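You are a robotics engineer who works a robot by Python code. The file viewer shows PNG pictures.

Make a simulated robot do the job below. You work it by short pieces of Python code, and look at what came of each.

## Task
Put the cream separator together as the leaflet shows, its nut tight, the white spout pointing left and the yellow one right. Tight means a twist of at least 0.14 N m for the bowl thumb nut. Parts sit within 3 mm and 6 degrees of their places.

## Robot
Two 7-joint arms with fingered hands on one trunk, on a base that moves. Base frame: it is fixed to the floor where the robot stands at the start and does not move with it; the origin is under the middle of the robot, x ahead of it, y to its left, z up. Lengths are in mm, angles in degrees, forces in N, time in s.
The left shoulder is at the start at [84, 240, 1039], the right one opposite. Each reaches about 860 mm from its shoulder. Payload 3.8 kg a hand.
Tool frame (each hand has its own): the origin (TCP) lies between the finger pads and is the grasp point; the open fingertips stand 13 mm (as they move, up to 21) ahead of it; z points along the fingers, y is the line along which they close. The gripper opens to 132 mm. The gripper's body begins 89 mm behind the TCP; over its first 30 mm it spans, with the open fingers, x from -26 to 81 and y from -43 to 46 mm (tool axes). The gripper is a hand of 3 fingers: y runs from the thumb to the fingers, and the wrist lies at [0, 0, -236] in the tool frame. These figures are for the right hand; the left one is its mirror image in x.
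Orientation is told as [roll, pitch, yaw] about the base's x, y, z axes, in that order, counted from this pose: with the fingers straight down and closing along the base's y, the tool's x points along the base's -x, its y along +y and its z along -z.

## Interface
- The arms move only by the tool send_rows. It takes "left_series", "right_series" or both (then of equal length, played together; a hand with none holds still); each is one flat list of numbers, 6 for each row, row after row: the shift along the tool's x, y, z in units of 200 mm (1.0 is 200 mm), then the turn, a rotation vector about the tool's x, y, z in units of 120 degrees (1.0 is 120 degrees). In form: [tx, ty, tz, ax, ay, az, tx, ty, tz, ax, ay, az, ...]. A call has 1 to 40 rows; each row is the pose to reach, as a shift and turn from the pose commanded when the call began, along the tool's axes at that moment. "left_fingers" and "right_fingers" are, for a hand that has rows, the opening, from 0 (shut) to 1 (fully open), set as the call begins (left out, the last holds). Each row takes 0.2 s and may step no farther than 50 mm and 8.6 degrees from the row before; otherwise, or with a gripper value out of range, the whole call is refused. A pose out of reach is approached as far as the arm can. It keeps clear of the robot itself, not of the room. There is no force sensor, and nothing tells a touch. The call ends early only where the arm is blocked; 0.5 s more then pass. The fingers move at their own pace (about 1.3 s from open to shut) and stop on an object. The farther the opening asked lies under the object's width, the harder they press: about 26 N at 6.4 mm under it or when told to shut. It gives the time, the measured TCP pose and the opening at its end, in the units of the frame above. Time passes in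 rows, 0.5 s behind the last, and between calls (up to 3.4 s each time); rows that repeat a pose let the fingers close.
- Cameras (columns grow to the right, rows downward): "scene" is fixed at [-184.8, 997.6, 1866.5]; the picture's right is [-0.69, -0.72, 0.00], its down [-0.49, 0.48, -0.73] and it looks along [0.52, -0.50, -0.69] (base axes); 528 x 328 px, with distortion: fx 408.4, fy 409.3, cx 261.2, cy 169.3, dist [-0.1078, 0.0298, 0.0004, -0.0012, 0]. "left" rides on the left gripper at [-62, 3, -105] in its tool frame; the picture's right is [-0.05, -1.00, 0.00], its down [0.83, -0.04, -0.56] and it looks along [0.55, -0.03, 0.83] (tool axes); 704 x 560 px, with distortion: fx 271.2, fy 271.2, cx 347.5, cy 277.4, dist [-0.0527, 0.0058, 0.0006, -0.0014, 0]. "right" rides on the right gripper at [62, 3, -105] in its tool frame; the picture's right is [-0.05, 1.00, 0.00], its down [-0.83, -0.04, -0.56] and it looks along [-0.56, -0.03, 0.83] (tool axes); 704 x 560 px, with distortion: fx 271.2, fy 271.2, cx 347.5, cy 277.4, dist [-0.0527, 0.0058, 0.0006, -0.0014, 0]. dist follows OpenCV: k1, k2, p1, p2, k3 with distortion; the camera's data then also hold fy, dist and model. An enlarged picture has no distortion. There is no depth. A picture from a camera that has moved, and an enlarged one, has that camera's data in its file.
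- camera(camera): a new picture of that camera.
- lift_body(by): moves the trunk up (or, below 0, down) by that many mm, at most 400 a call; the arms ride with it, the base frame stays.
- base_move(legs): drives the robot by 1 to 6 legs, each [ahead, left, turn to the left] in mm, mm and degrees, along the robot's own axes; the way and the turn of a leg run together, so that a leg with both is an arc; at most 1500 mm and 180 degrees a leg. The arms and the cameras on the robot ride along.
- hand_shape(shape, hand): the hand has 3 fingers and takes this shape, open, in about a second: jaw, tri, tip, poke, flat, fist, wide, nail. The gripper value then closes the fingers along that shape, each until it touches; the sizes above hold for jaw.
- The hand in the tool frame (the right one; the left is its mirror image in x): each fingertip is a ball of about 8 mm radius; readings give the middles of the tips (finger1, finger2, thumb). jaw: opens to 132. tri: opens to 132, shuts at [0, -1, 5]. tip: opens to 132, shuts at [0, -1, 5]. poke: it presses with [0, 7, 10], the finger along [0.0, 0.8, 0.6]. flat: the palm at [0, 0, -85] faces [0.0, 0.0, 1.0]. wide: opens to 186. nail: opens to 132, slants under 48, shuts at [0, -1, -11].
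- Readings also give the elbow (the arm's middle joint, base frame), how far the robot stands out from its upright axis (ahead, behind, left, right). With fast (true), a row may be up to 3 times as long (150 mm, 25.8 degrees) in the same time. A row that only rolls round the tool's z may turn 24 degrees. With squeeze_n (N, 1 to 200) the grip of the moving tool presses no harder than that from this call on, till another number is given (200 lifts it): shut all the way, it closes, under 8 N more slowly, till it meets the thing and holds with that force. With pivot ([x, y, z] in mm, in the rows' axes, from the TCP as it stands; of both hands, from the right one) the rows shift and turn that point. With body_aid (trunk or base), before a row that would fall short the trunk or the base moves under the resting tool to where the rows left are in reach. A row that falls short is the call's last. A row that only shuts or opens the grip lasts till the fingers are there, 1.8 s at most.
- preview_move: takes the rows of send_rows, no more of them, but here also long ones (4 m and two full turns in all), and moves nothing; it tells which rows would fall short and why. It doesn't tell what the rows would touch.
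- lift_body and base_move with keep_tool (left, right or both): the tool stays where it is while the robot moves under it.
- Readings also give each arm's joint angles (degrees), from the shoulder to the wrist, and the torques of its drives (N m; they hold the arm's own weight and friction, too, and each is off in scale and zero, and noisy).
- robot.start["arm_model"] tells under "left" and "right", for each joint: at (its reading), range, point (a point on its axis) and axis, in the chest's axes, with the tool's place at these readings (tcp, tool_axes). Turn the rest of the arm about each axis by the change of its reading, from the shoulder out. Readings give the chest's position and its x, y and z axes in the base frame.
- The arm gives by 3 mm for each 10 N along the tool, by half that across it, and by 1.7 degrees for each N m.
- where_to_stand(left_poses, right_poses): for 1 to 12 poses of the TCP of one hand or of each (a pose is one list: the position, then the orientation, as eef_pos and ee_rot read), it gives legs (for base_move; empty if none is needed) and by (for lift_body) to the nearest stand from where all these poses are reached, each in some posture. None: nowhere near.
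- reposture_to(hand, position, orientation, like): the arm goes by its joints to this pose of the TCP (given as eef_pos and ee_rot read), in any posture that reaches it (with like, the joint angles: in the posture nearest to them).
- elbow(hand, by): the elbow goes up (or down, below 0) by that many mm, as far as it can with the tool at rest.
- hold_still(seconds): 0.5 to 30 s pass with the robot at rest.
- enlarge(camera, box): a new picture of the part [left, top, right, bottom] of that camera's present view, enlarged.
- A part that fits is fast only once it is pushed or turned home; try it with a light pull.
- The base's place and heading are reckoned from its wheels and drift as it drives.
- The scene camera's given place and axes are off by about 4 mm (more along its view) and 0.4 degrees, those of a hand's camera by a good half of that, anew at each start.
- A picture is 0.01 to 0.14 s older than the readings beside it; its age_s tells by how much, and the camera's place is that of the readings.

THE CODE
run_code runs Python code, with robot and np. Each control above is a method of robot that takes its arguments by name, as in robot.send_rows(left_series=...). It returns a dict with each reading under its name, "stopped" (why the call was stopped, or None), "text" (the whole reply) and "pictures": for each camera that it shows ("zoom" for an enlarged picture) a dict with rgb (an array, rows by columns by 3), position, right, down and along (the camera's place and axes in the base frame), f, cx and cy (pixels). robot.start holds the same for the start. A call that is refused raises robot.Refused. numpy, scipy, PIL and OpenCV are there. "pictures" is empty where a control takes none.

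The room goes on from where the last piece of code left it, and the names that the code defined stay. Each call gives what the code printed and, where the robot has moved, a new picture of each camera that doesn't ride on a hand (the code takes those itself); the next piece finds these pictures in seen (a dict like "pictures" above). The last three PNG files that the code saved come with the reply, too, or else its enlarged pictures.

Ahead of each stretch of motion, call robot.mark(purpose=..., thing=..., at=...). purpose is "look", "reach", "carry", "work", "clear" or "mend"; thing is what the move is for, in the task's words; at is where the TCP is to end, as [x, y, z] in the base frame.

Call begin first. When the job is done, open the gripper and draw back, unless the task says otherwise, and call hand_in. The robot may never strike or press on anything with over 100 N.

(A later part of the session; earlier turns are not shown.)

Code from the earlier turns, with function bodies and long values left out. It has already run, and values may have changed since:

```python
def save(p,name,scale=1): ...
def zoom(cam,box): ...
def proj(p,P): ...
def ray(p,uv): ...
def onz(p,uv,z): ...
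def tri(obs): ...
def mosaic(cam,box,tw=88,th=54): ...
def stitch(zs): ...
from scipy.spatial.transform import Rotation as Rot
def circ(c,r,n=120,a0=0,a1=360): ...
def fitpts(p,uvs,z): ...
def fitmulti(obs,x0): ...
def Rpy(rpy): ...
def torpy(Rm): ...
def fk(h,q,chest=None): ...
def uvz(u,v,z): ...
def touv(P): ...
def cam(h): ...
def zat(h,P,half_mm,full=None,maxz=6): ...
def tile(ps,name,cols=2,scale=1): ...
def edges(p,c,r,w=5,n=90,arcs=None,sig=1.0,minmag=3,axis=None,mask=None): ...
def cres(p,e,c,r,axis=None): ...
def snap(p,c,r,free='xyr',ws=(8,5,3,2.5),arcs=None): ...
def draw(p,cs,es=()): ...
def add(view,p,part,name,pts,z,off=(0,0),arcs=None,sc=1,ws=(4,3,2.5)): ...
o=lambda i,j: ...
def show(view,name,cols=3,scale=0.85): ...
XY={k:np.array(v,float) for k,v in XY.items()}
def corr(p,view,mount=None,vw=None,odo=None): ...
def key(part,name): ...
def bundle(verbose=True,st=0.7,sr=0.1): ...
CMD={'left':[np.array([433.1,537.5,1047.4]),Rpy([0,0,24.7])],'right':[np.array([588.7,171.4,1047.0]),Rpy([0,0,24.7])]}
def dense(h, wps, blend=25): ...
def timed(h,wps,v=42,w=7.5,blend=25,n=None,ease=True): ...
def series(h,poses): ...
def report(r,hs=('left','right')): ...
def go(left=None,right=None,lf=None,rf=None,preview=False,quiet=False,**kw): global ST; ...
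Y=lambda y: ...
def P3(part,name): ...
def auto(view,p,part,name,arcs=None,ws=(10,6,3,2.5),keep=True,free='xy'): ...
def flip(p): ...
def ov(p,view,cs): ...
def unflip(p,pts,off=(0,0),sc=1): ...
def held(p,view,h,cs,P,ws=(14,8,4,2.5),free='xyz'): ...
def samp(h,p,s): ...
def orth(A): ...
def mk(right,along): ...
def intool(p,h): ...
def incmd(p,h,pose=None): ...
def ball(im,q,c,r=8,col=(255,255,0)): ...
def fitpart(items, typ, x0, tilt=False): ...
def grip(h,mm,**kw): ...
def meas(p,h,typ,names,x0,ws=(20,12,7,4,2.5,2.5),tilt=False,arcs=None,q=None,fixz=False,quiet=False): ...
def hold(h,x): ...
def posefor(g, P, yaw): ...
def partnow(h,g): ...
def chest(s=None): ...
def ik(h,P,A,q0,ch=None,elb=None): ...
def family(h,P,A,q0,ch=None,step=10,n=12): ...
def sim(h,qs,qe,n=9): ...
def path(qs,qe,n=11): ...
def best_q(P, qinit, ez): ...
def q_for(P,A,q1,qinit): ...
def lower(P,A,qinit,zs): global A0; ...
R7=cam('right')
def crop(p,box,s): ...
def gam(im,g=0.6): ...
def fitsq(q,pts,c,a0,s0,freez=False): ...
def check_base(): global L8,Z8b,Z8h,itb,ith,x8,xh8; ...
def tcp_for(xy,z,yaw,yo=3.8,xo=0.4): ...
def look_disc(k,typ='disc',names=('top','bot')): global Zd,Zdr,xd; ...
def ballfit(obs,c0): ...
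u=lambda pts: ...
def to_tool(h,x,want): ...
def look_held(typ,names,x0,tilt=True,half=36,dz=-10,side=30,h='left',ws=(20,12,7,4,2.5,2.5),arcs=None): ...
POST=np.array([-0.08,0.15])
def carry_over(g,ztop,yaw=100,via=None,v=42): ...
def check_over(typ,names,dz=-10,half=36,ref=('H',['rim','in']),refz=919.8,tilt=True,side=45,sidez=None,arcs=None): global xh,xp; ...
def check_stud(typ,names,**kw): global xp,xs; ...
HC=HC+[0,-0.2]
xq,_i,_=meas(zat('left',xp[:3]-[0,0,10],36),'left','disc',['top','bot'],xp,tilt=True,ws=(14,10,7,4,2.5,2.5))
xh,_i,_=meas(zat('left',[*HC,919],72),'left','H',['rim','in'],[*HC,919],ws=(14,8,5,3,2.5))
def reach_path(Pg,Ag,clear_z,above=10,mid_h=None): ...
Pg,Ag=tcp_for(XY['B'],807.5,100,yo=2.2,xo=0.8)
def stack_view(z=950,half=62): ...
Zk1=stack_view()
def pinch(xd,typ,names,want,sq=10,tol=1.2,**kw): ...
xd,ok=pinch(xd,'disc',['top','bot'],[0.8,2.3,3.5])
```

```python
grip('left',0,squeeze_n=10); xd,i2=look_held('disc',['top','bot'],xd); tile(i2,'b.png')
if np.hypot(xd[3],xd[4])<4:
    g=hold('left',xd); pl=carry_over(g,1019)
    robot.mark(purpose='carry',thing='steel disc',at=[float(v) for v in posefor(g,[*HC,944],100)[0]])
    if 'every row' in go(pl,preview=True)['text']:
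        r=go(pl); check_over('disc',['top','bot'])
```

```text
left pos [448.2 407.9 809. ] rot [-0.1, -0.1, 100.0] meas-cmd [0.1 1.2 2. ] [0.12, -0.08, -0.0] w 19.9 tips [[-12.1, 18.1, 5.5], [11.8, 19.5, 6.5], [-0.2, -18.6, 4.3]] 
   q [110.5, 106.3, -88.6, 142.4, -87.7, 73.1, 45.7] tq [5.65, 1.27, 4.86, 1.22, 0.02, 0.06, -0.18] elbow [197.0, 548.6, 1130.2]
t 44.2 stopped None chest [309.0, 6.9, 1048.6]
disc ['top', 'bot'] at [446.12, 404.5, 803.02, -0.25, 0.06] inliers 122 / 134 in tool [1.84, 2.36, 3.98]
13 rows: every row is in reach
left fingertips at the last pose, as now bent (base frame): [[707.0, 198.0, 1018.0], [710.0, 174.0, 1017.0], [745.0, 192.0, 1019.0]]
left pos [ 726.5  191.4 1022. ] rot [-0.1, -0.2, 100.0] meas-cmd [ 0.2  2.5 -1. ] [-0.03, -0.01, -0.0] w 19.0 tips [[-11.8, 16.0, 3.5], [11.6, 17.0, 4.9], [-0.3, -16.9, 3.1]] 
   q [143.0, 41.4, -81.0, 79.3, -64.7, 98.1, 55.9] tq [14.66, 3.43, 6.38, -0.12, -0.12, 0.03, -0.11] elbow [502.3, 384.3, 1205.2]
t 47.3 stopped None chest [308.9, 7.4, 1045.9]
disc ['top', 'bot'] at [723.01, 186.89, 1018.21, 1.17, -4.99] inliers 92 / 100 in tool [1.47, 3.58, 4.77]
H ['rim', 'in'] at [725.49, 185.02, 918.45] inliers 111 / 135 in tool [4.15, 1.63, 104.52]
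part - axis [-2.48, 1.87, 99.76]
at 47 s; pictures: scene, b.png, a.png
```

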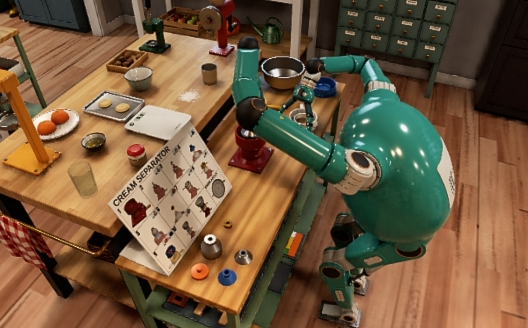

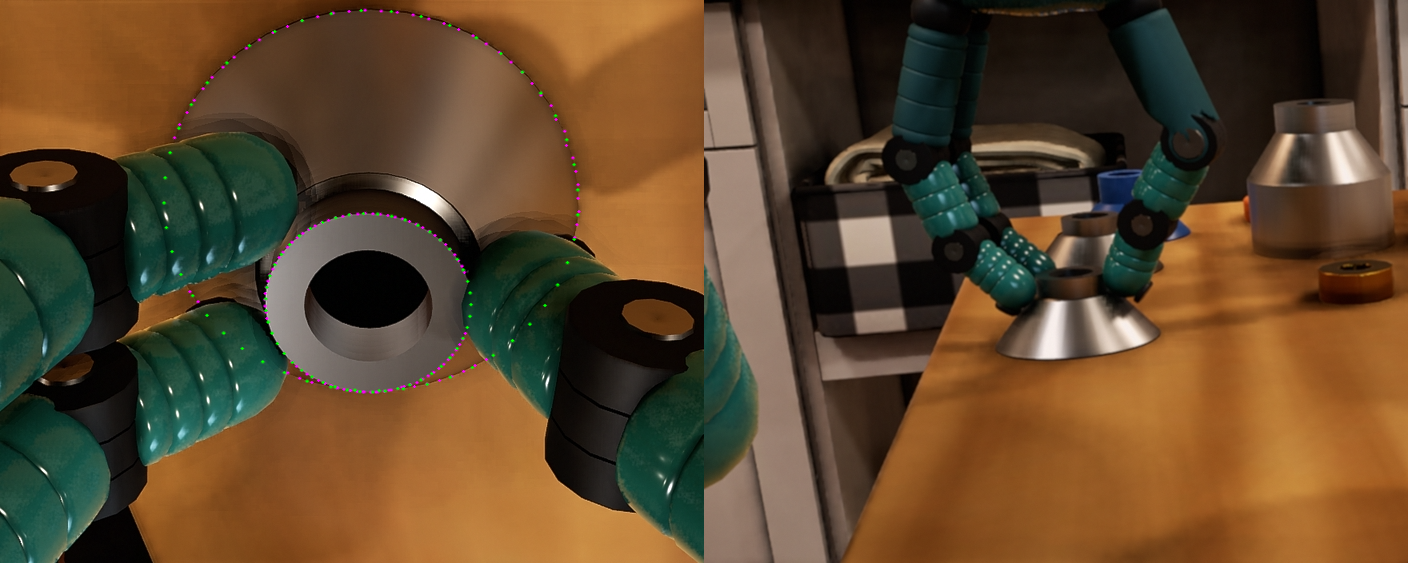

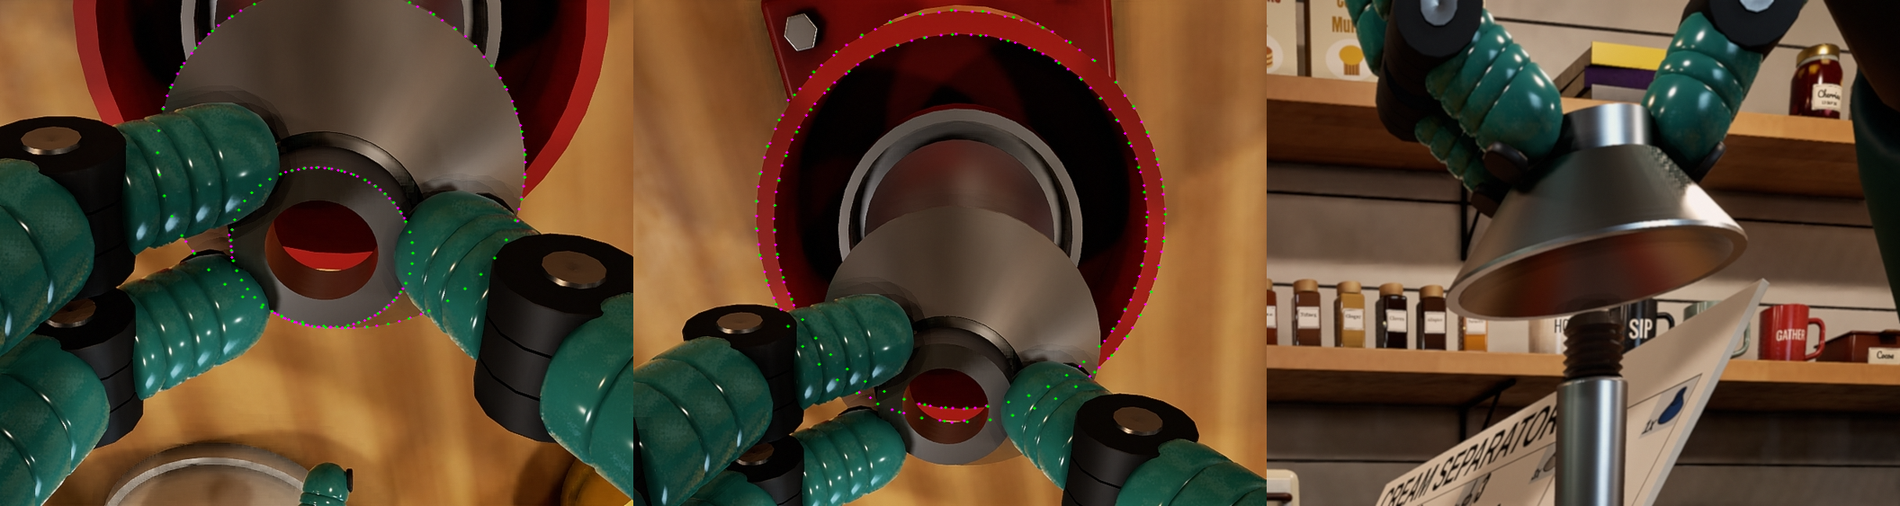

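```python
g=hold('left',xp); HC=np.array([724.8,186.2])
r=go(timed('left',[posefor(g,[*(HC+POST),1008],100),posefor(g,[*(HC+POST),985.5],100)],v=20,blend=6))
def check_stud(typ,names,half=36,dz=-10,arcs=None):
    global xp,xs,xh
    Lq=cam('left'); xg=partnow('left',g); Zd=zat('left',xg[:3]+[0,0,dz],half,Lq)
    xp,im,it=meas(Zd,'left',typ,list(names),xg,tilt=True,ws=(14,10,7,4,2.5,2.5),arcs=arcs)
    xh,_,_=meas(zat('left',[*HC,919],72,Lq),'left','H',['rim','in'],[*HC,919],ws=(14,8,5,3,2.5))
    Zs=zat('left',[*HC,985],12,Lq); xs,im2,_=meas(Zs,'left','base',['tip'],[*(xh[:2]+POST),xh[2]+67.3],ws=(25,14,7,3,2.5),fixz=True)
    print('part - stud',np.round(xp[:3]-xs,2).tolist(),'part - axis',np.round(xp[:3]-xh,2).tolist())
    Zr=zat('right',[*HC,xg[2]-10],45,R7); tile([im,im2,flip(Zr)],'a.png',cols=3,scale=0.9)
check_stud('disc',['top','bot'])
```

```text
left pos [727.9 191.9 989.9] rot [4.9, 0.0, 100.1] meas-cmd [-0.5  3.4 -0. ] [0.08, -0.11, 0.1] w 19.0 tips [[-11.8, 16.0, 3.5], [11.6, 17.0, 4.9], [-0.3, -16.9, 3.1]] 
   q [139.4, 39.2, -82.7, 76.7, -63.4, 97.8, 54.0] tq [15.12, 2.96, 6.27, -0.08, -0.05, 0.16, -0.11] elbow [515.1, 378.7, 1189.9]
t 48.4 stopped None chest [308.4, 6.6, 1048.2]
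disc ['top', 'bot'] at [724.73, 186.35, 985.56, -0.04, -0.01] inliers 95 / 103 in tool [1.47, 3.57, 4.71]
H ['rim', 'in'] at [725.17, 185.14, 918.96] inliers 99 / 128 in tool [2.68, -2.48, 71.03]
base ['tip'] at [725.31, 185.19, 986.26] inliers 85 / 90 in tool [2.72, 3.27, 3.98]
part - stud [-0.58, 1.16, -0.7] part - axis [-0.45, 1.21, 66.6]
at 48 s; pictures: scene, a.png
```

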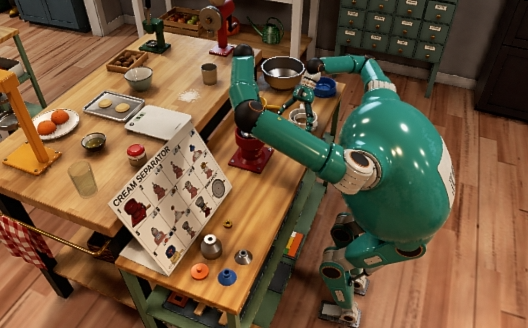

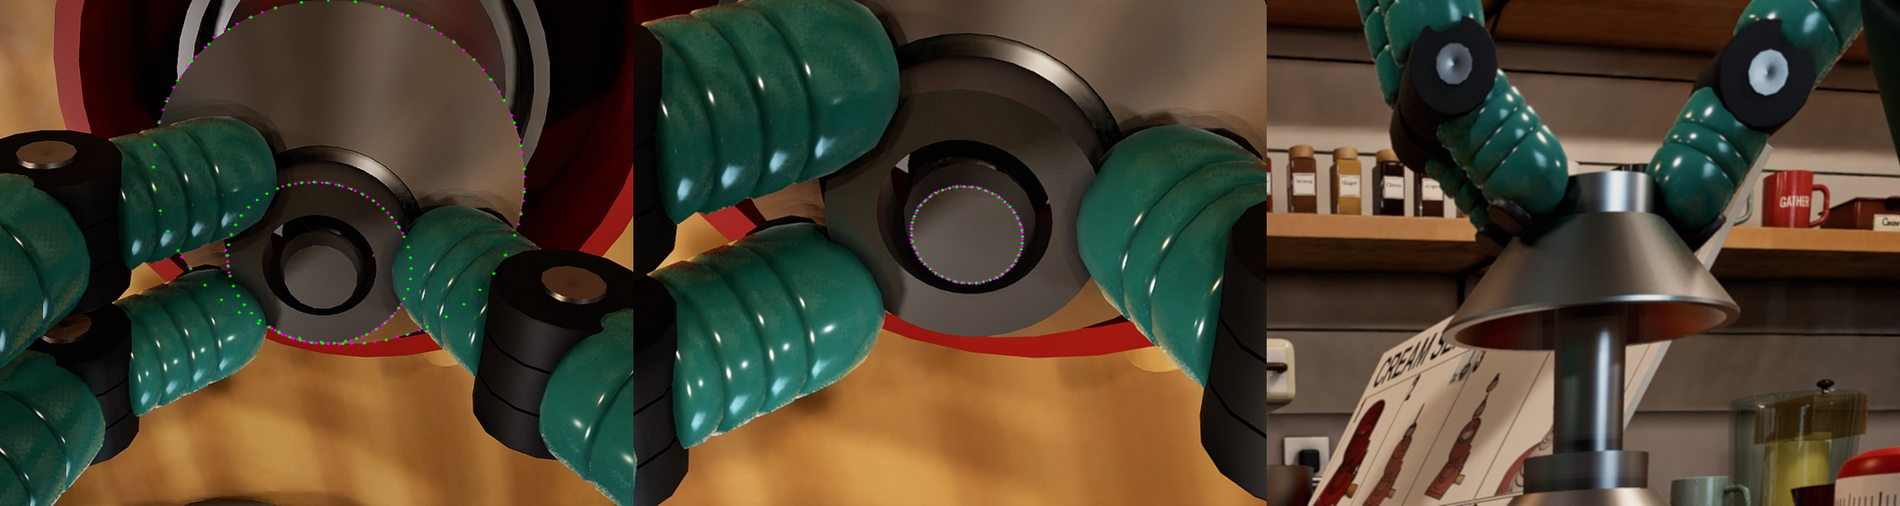

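```python
g=hold('left',xp); T=xs[:2]+[0,-0.1]; HC=xh[:2].copy()
r=go([posefor(g,[*T,z],100) for z in (985,982,978,970,958,950,946.5)])
check_over('disc',['top','bot'],sidez=950)
```

```text
left pos [728.7 188.3 950.6] rot [4.9, 0.0, 100.1] meas-cmd [-0.3  1.1 -0.3] [0.03, -0.12, 0.1] w 19.0 tips [[-11.8, 16.0, 3.5], [11.6, 17.0, 4.9], [-0.3, -16.9, 3.1]] 
   q [136.1, 38.9, -83.9, 80.1, -65.9, 93.7, 55.8] tq [15.51, 2.75, 6.4, 0.15, 0.17, 0.03, -0.15] elbow [521.0, 385.5, 1169.6]
t 50.2 stopped None chest [308.4, 6.7, 1048.2]
disc ['top', 'bot'] at [725.32, 185.15, 946.51, 0.32, 0.01] inliers 84 / 88 in tool [1.42, 3.55, 4.7]
H ['rim', 'in'] at [725.45, 187.71, 919.79] inliers 98 / 126 in tool [-1.09, 0.64, 31.27]
part - axis [-0.13, -2.56, 26.72]
at 50 s; pictures: scene, a.png
```

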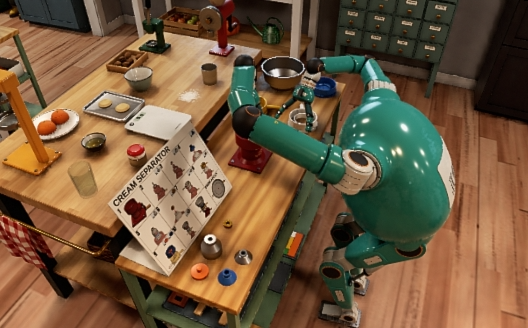

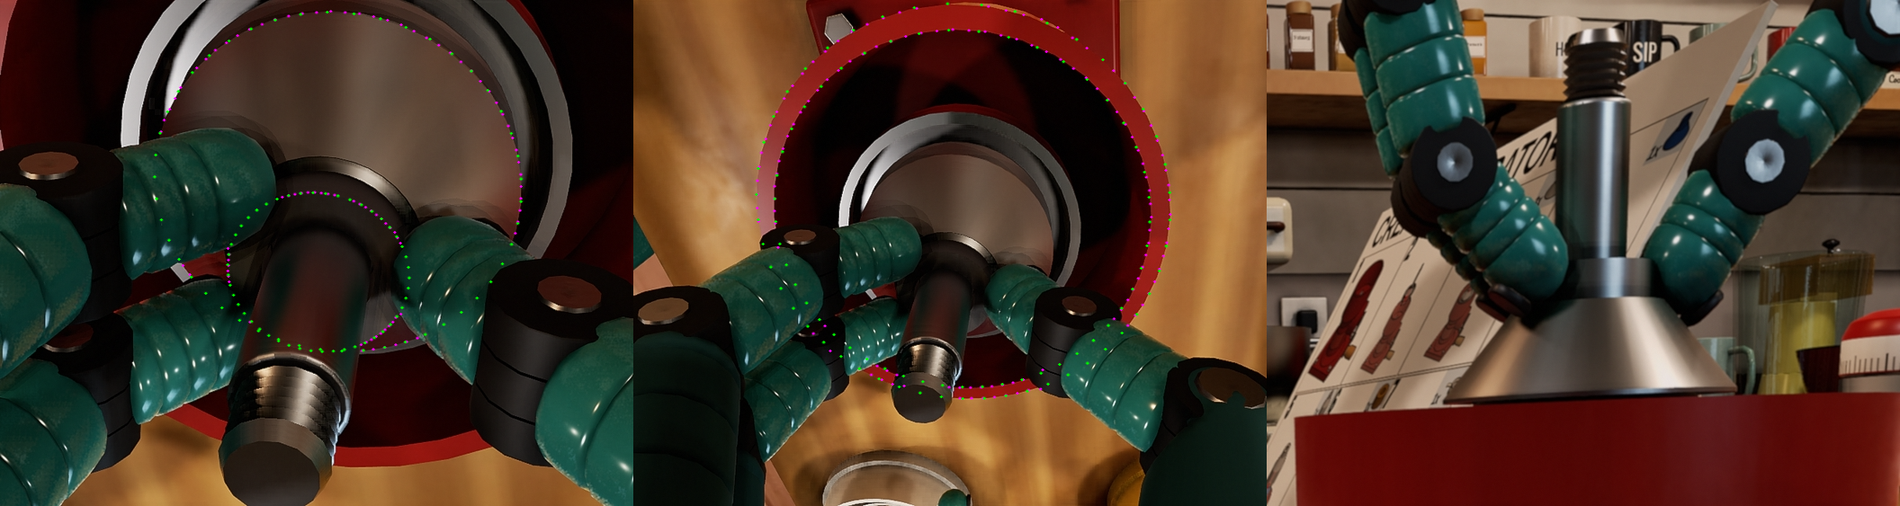

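```python
robot.mark(purpose='clear',thing='steel disc',at=[float(v) for v in CMD['left'][0]+[0,0,70]])
r=grip('left',40,quiet=True)
Pg,Ag=tcp_for(XY['C'],807.3,100,yo=2.3,xo=0.8)
w=reach_path(Pg,Ag,1025,12); w2=w+[(Pg,Ag),w[2],w[1],(np.array([*HC,1025]),Ag)]
t=robot.preview_move(left_series=series('left',timed('left',w2,v=48,ease=False)))['text']; print(t[:200])
if 'every row' in t:
    robot.mark(purpose='reach',thing='steel disc',at=[float(v) for v in Pg])
    r=go(timed('left',w,v=45,blend=25))
    xd=look_disc('C'); Zk2=stack_view(); tile([flip(Zk2)],'b.png',cols=1,scale=1.3)
    print(robot.preview_move(left_series=series('left',timed('left',[(Pg,Ag),(Pg+[0,0,75],Ag),(np.array([*(HC+[-75,58]),1030]),Ag),(np.array([*HC,1025]),Ag)],v=45)))['text'][:200])
```

```text
every row is in reach
left fingertips at the last pose, as now bent (base frame): [[696.0, 192.0, 1020.0], [700.0, 169.0, 1020.0], [754.0, 190.0, 1021.0]]
left pos [400.5 531.3 820.8] rot [0.1, 0.1, 100.0] meas-cmd [0.  1.1 1.5] [-0.12, 0.08, -0.0] w 41.0 tips [[-12.3, 27.9, 4.8], [11.7, 27.8, 4.5], [-0.4, -29.4, 4.3]] 
   q [115.9, 122.6, -98.5, 127.5, -82.4, 73.9, 13.0] tq [3.21, 1.12, 6.22, 1.33, -0.13, 0.09, -0.08] elbow [112.7, 518.7, 1134.6]
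t 55.0 stopped None chest [309.9, 7.6, 1048.9]
disc ['top', 'bot'] at [398.33, 525.25, 803.37] inliers 158 / 170 in tool [4.47, 2.95, 15.93]
every row is in reach
left fingertips at the last pose, as now bent (base frame): [[696.0, 192.0, 1020.0], [700.0, 169.0, 1020.0], [754.0, 190.0, 1021.0]]
at 55 s; pictures: scene, a.png, b.png
```

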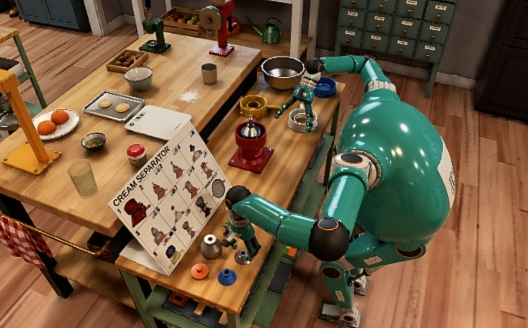

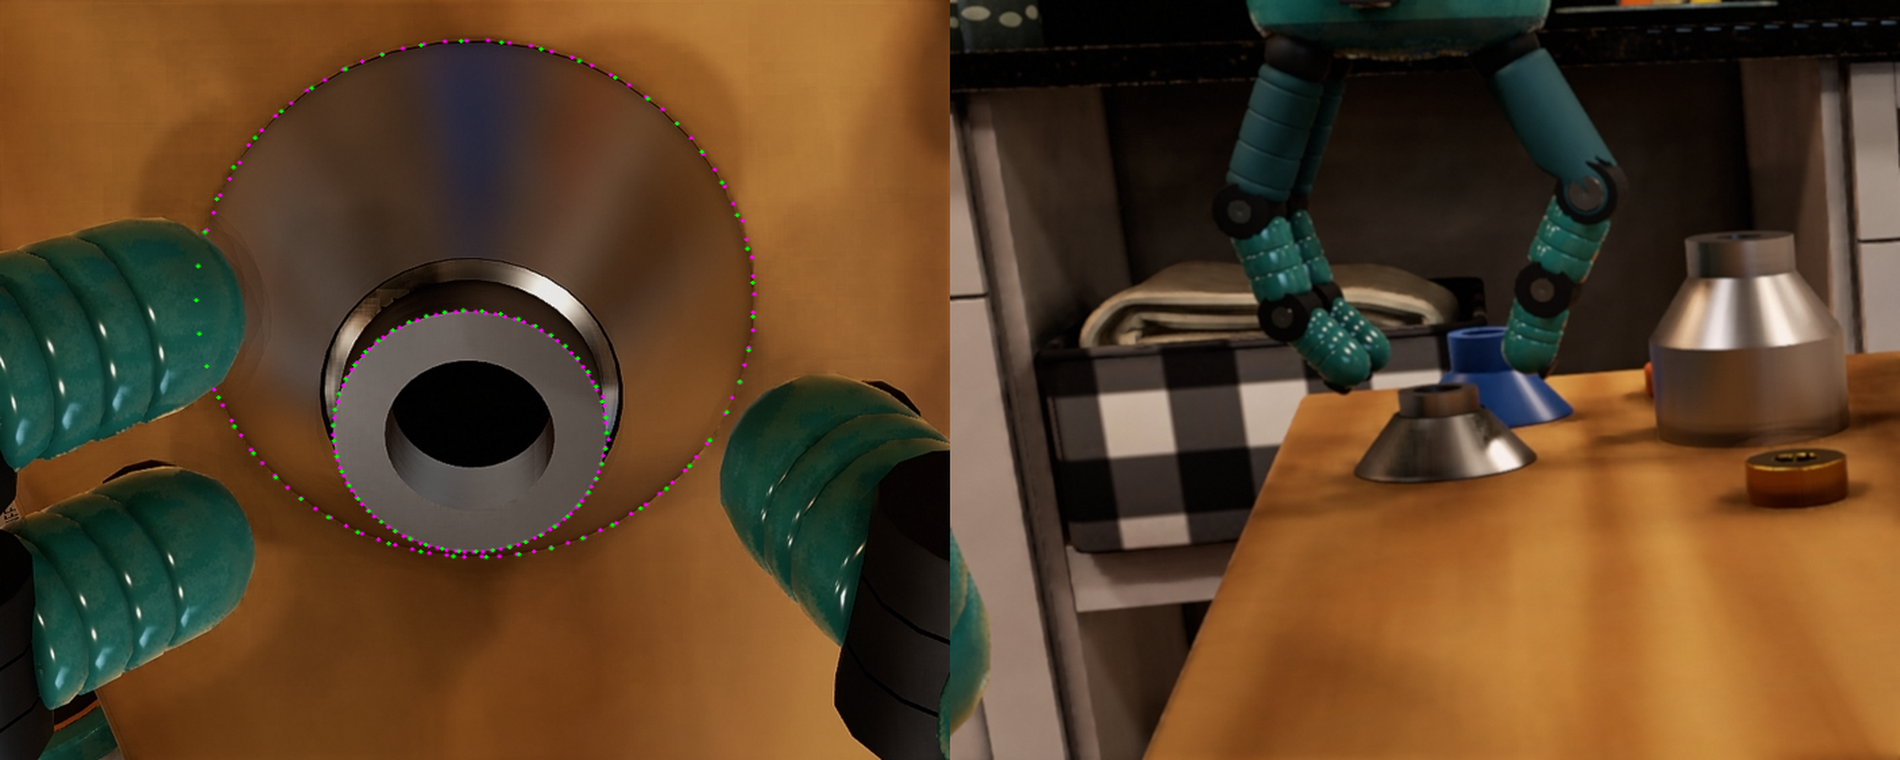

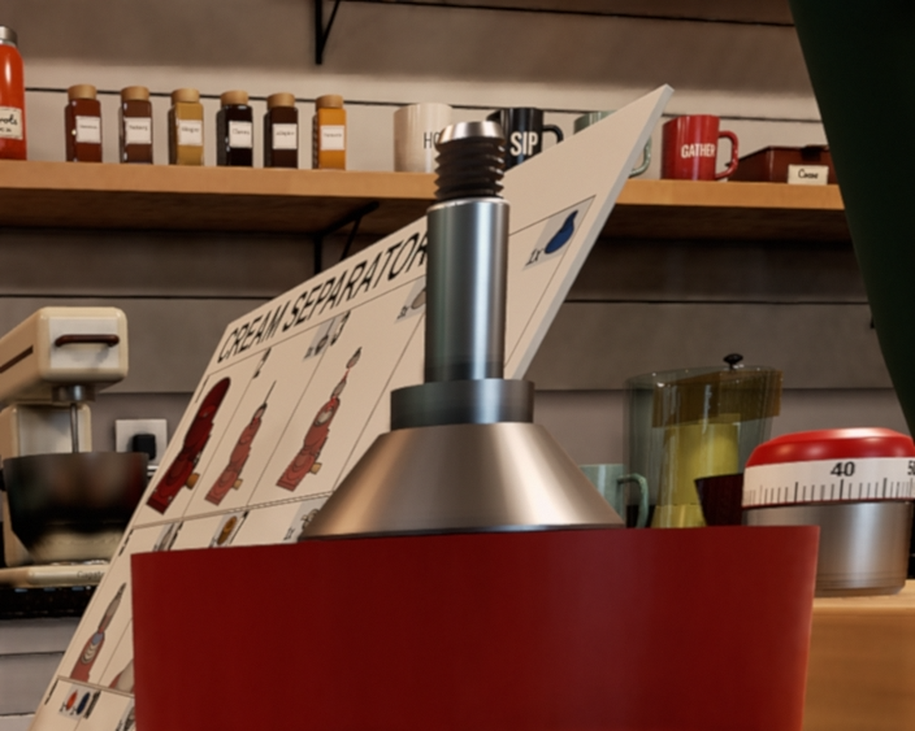

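```python
def pinch(xd,typ,names,want,sq=10,tol=1.2,**kw):
    Pg,Ag=to_tool('left',xd,want)
    go([(Pg+[0,0,4],Ag),(Pg,Ag)],quiet=True)
    x,ims=look_held(typ,names,xd,tilt=False,**kw); t=CMD['left'][1].T@(x-CMD['left'][0])
    if abs(t[2]-want[2])<tol and np.hypot(t[0]-want[0],t[1]-want[1])<2.2:
        grip('left',0,squeeze_n=sq); x,i2=look_held(typ,names,x,**kw); tile(i2,'b.png',scale=1.0); return x,True
    tile(ims,'b.png'); return x,False
HC=np.array([725.0,186.3])
xd,ok=pinch(xd,'disc',['top','bot'],[0.8,2.3,3.5])
if ok and np.hypot(xd[3],xd[4])<4:
    g=hold('left',xd); pl=carry_over(g,1019)
    robot.mark(purpose='carry',thing='steel disc',at=[float(v) for v in posefor(g,[*HC,955],100)[0]])
    if 'every row' in go(pl,preview=True)['text']:
        r=go(pl); check_over('disc',['top','bot'])
```

```text
disc ['top', 'bot'] at [397.83, 526.61, 803.91] inliers 130 / 156 in tool [-0.62, 2.56, 2.96]
left pos [400.6 526.5 808.5] rot [0.2, 0.1, 100.0] meas-cmd [0.1 0.1 1.6] [-0.13, 0.18, -0.0] w 20.3 tips [[-10.8, 17.7, 5.2], [11.9, 18.0, 5.1], [-0.4, -18.8, 3.9]] 
   q [114.5, 121.8, -99.5, 128.4, -83.9, 71.6, 14.5] tq [3.26, 0.31, 5.75, 0.99, -0.05, 0.0, -0.12] elbow [114.7, 518.6, 1135.1]
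t 57.2 stopped None chest [309.8, 7.3, 1048.9]
disc ['top', 'bot'] at [397.56, 526.35, 803.52, 0.31, -1.19] inliers 128 / 131 in tool [-0.41, 2.87, 3.35]
16 rows: every row is in reach
left fingertips at the last pose, as now bent (base frame): [[708.0, 195.0, 1018.0], [712.0, 172.0, 1018.0], [746.0, 190.0, 1018.0]]
left pos [ 727.5  186.9 1019.4] rot [1.3, 0.2, 100.0] meas-cmd [-0.4  0.3 -2.9] [-0.12, 0.06, -0.0] w 18.7 tips [[-10.8, 17.7, 5.2], [12.2, 16.7, 3.9], [-0.2, -17.1, 3.9]] 
   q [143.3, 40.5, -82.3, 77.7, -63.1, 97.8, 55.0] tq [14.89, 3.71, 6.56, -0.25, -0.12, 0.01, -0.08] elbow [506.0, 378.8, 1209.5]
t 60.8 stopped None chest [308.4, 7.6, 1046.6]
disc ['top', 'bot'] at [723.55, 186.15, 1017.79, 3.99, -4.21] inliers 94 / 102 in tool [-0.36, 4.25, 4.59]
H ['rim', 'in'] at [726.48, 186.27, 920.79] inliers 107 / 130 in tool [-0.13, -0.74, 101.51]
part - axis [-2.94, -0.12, 97.0]
at 61 s; pictures: scene, b.png, a.png
```

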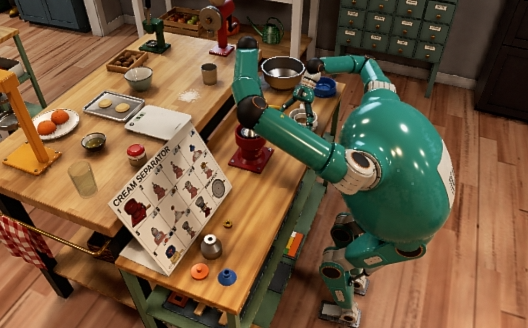

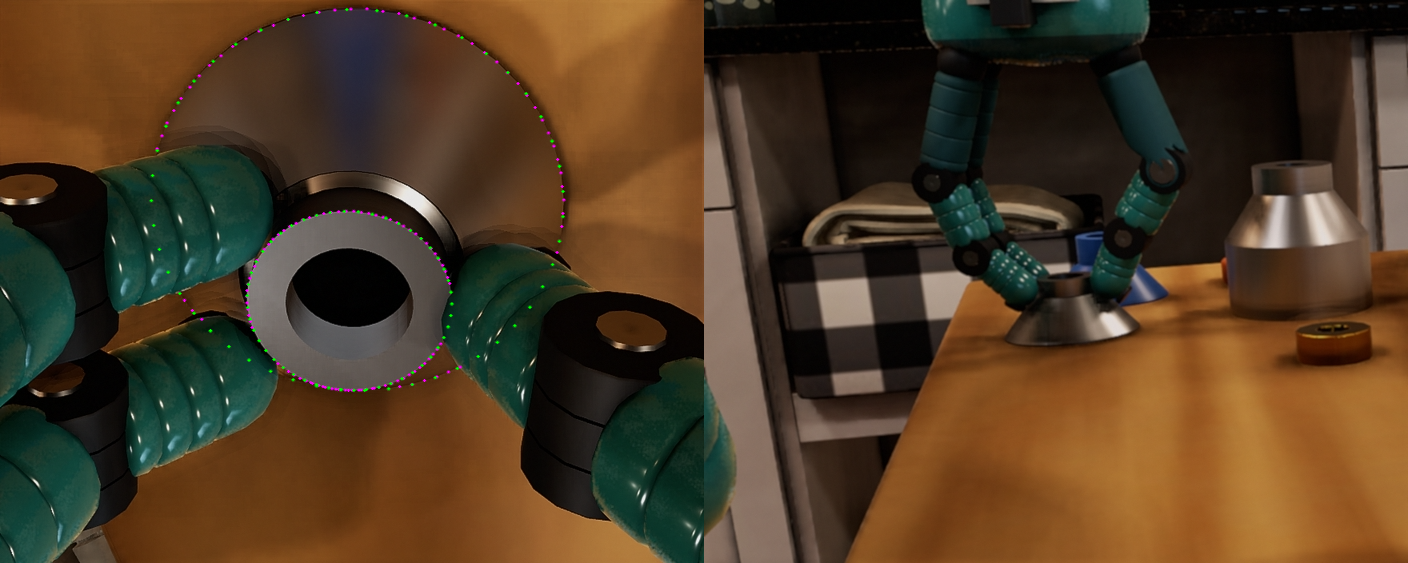

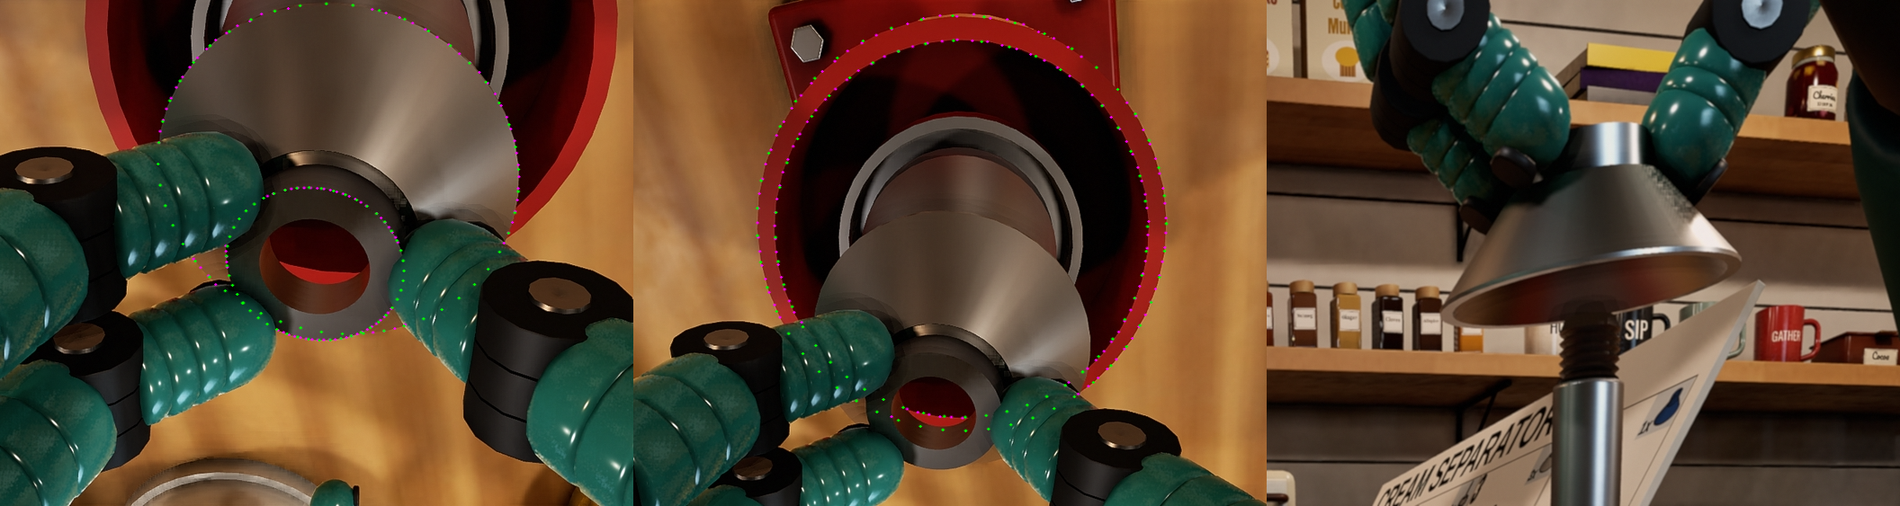

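```python
g=hold('left',xp); HC=np.array([725.7,186.2])
r=go(timed('left',[posefor(g,[*(HC+POST),1008],100),posefor(g,[*(HC+POST),986.5],100)],v=20,blend=6))
check_stud('disc',['top','bot'])
```

```text
left pos [729.9 187.2 990.8] rot [6.2, 3.3, 100.2] meas-cmd [-0.4  0.1  0.2] [-0.03, 0.12, 0.02] w 18.7 tips [[-12.7, 16.6, 4.2], [11.4, 14.8, 5.7], [-0.2, -17.1, 3.9]] 
   q [139.0, 39.5, -82.2, 75.1, -61.3, 97.1, 52.6] tq [15.79, 3.71, 6.58, 0.02, 0.07, -0.01, -0.09] elbow [519.6, 380.2, 1185.6]
t 61.7 stopped None chest [308.2, 7.7, 1046.6]
disc ['top', 'bot'] at [725.83, 186.41, 986.49, 0.83, 0.1] inliers 103 / 105 in tool [-0.38, 4.03, 4.58]
H ['rim', 'in'] at [724.33, 187.1, 917.72] inliers 97 / 131 in tool [-5.27, -1.88, 72.94]
base ['tip'] at [724.48, 187.14, 985.02] inliers 88 / 90 in tool [-1.42, 5.07, 6.11]
part - stud [1.35, -0.74, 1.48] part - axis [1.51, -0.7, 68.78]
at 62 s; pictures: scene, a.png
```

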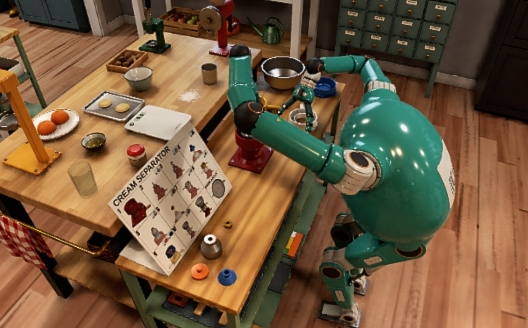

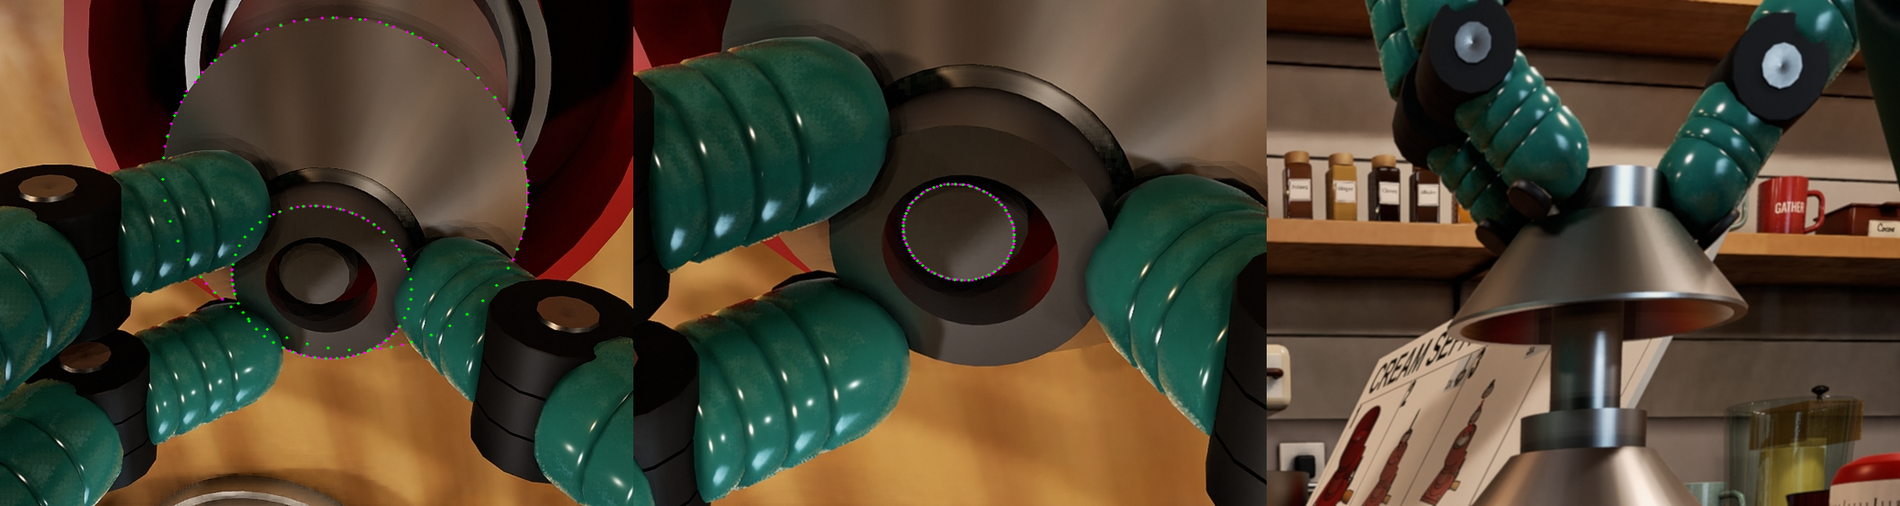

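```python
g=hold('left',xp); T=np.array([724.6,187.1]); HC=np.array([724.7,187.1])
r=go([posefor(g,[*T,z],100) for z in (985,981,976,968,960,955.5)])
check_over('disc',['top','bot'],sidez=955)
```

```text
left pos [728.4 189.  959.5] rot [6.2, 4.0, 100.3] meas-cmd [-0.6  1.2 -0.1] [0.1, 0.1, 0.07] w 18.7 tips [[-12.7, 16.6, 4.2], [11.4, 14.8, 5.7], [-0.2, -17.1, 3.9]] 
   q [135.9, 40.7, -82.7, 79.0, -62.9, 93.4, 53.6] tq [15.21, 3.5, 6.25, 0.2, 0.0, 0.13, -0.1] elbow [515.8, 394.2, 1169.6]
t 63.4 stopped None chest [308.3, 7.6, 1046.6]
disc ['top', 'bot'] at [724.68, 187.16, 955.51, 0.13, 0.05] inliers 80 / 101 in tool [-0.42, 3.94, 4.55]
H ['rim', 'in'] at [725.21, 187.18, 919.58] inliers 99 / 130 in tool [-2.93, -0.4, 40.14]
part - axis [-0.53, -0.02, 35.94]
at 63 s; pictures: scene, a.png
```

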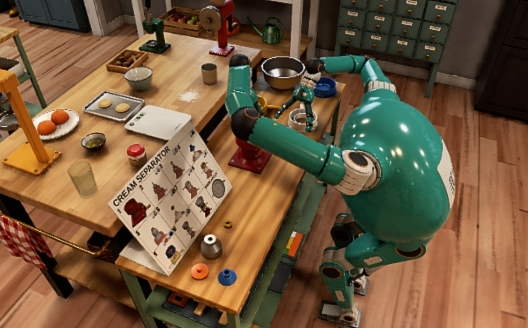

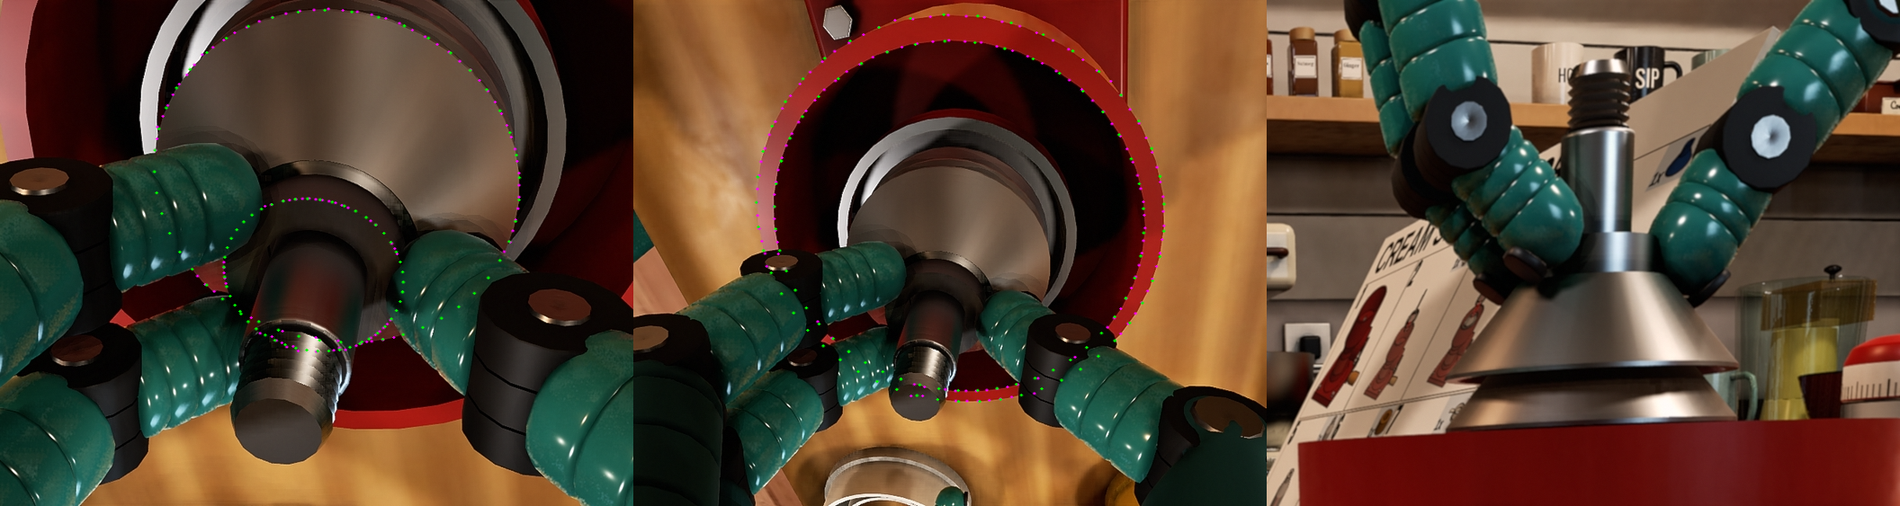

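```python
robot.mark(purpose='clear',thing='steel disc',at=[float(v) for v in CMD['left'][0]+[0,0,60]])
r=grip('left',40,quiet=True)
Pg,Ag=tcp_for(XY['blue']+[-0.3,-2.3],809.8,100,yo=2.3,xo=0.6)
w=reach_path(Pg,Ag,1025,14); w2=w+[(Pg,Ag),w[2],w[1],(np.array([*HC,1025]),Ag)]
t=robot.preview_move(left_series=series('left',timed('left',w2,v=48,ease=False)))['text']; print(t[:200])
if 'every row' in t:
    robot.mark(purpose='reach',thing='blue top disc',at=[float(v) for v in Pg])
    r=go(timed('left',w,v=46,blend=25))
    xd=look_disc('blue','blue',('top','hole','bot')); Zk3=stack_view(); tile([flip(Zk3)],'b.png',cols=1,scale=1.3)
    print(robot.preview_move(left_series=series('left',timed('left',[(Pg,Ag),(Pg+[0,0,75],Ag),(np.array([*(HC+[-75,58]),1030]),Ag),(np.array([*HC,1025]),Ag)],v=45)))['text'][:200])
```

```text
every row is in reach
left fingertips at the last pose, as now bent (base frame): [[696.0, 194.0, 1020.0], [700.0, 171.0, 1020.0], [753.0, 192.0, 1021.0]]
left pos [378.7 612.9 823.7] rot [0.2, 0.3, 100.0] meas-cmd [-1.1 -0.4 -0.1] [-0.33, 0.14, -0.0] w 40.1 tips [[-11.5, 27.7, 4.6], [11.7, 28.1, 5.6], [0.5, -29.1, 3.9]] 
   q [113.8, 123.8, -98.8, 112.4, -78.4, 74.4, -4.1] tq [2.51, 1.66, 7.22, 0.59, -0.17, 0.09, -0.11] elbow [106.8, 514.8, 1136.1]
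t 68.4 stopped None chest [308.4, 7.7, 1046.1]
blue ['top', 'hole', 'bot'] at [378.89, 613.09, 810.12] inliers 244 / 250 in tool [0.09, 0.94, 13.68]
every row is in reach
left fingertips at the last pose, as now bent (base frame): [[695.0, 194.0, 1020.0], [699.0, 170.0, 1020.0], [753.0, 192.0, 1021.0]]
at 68 s; pictures: scene, a.png, b.png
```

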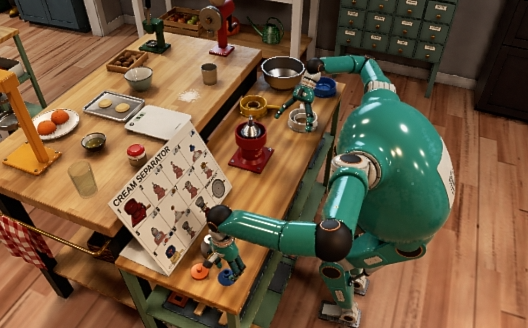

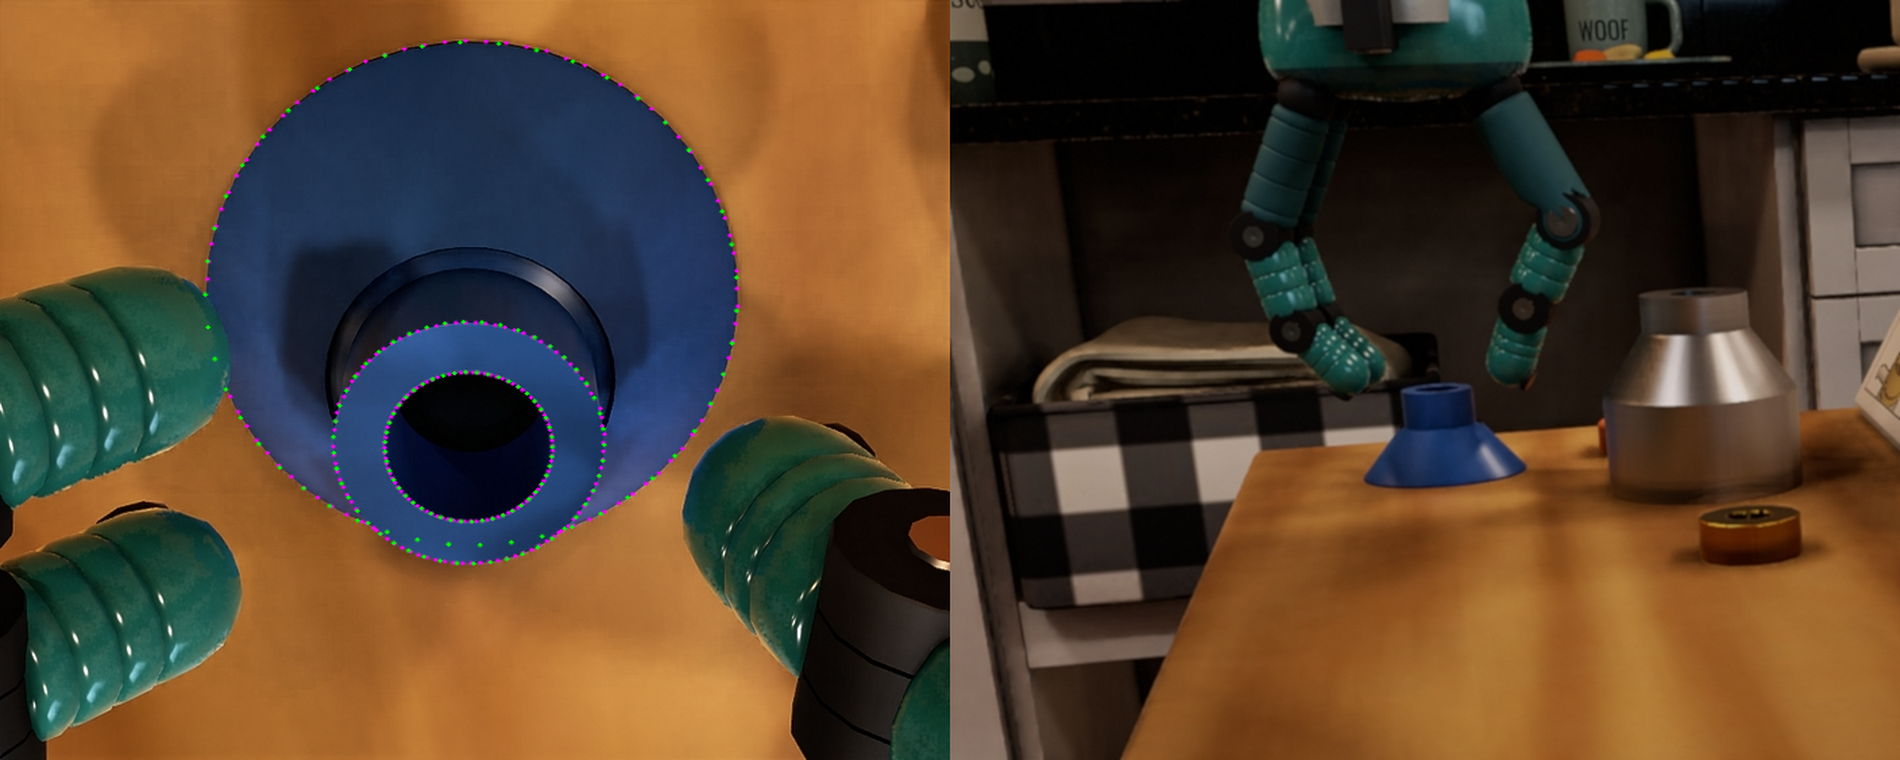

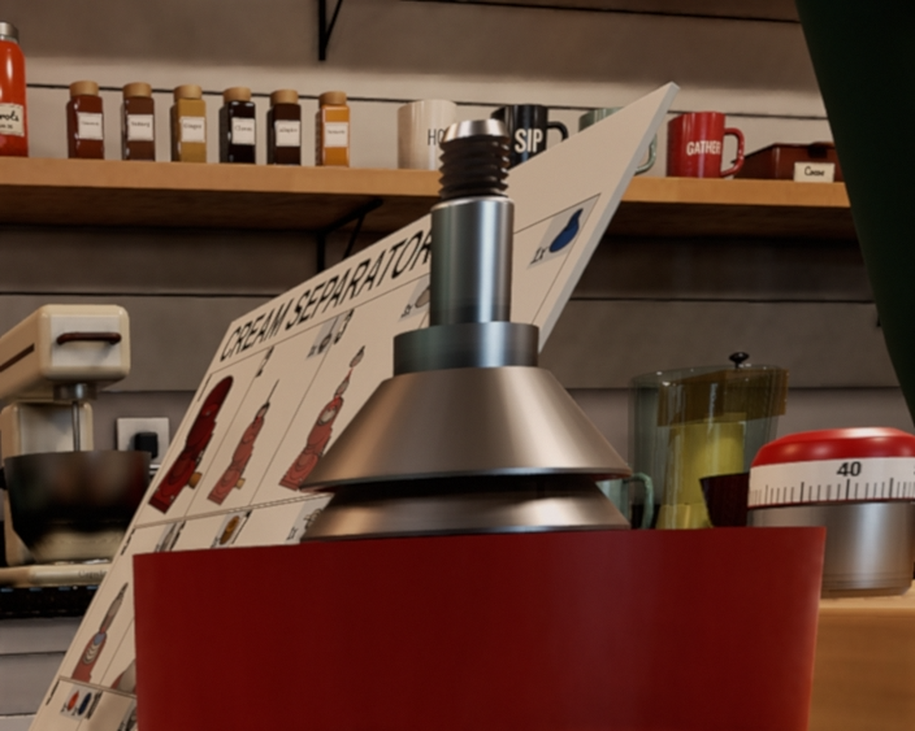

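```python
HC=np.array([725.0,186.7])
xd,ok=pinch(xd,'blue',['top','hole','bot'],[0.6,2.3,0.5],tol=2,dz=-12)
if ok and np.hypot(xd[3],xd[4])<4:
    g=hold('left',xd); pl=carry_over(g,1028)
    robot.mark(purpose='carry',thing='blue top disc',at=[float(v) for v in posefor(g,[*HC,971],100)[0]])
    if 'every row' in go(pl,preview=True)['text']:
        r=go(pl); check_over('blue',['top','hole','bot'],dz=-12,half=38)
```

```text
blue ['top', 'hole', 'bot'] at [378.65, 613.47, 810.58] inliers 233 / 241 in tool [0.18, 2.47, 0.04]
left pos [380.2 613.  810.4] rot [0.2, 0.2, 100.1] meas-cmd [-0.9 -1.1 -0.2] [-0.23, 0.16, 0.1] w 18.9 tips [[-12.9, 18.4, 5.2], [12.4, 18.5, 5.3], [-0.2, -17.6, 3.9]] 
   q [112.4, 122.7, -100.1, 112.1, -78.9, 71.7, -3.8] tq [3.04, 1.27, 6.4, 0.67, -0.09, 0.08, -0.12] elbow [113.3, 517.0, 1135.2]
t 70.4 stopped None chest [308.4, 7.7, 1046.1]
blue ['top', 'hole', 'bot'] at [377.4, 613.1, 810.47, 0.19, -0.09] inliers 216 / 220 in tool [0.33, 3.77, 0.15]
17 rows: every row is in reach
left fingertips at the last pose, as now bent (base frame): [[709.0, 197.0, 1023.0], [713.0, 173.0, 1023.0], [746.0, 191.0, 1024.0]]
left pos [ 729.5  189.1 1028.8] rot [0.2, 0.2, 100.1] meas-cmd [0.9 1.3 0.7] [-0.04, 0.07, 0.1] w 17.9 tips [[-12.9, 18.4, 5.2], [12.3, 16.9, 3.9], [0.3, -16.0, 3.8]] 
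   q [143.0, 40.5, -80.5, 77.5, -64.6, 98.8, 55.4] tq [14.88, 3.57, 6.26, -0.21, -0.15, 0.02, -0.06] elbow [505.6, 375.7, 1205.6]
t 74.3 stopped None chest [308.2, 7.6, 1046.9]
blue ['top', 'hole', 'bot'] at [724.48, 186.74, 1028.09, -0.29, -0.71] inliers 204 / 207 in tool [0.36, 4.22, 0.06]
H ['rim', 'in'] at [724.75, 187.37, 919.02] inliers 117 / 140 in tool [-0.53, 3.6, 109.13]
part - axis [-0.27, -0.63, 109.07]
at 74 s; pictures: scene, b.png, a.png
```

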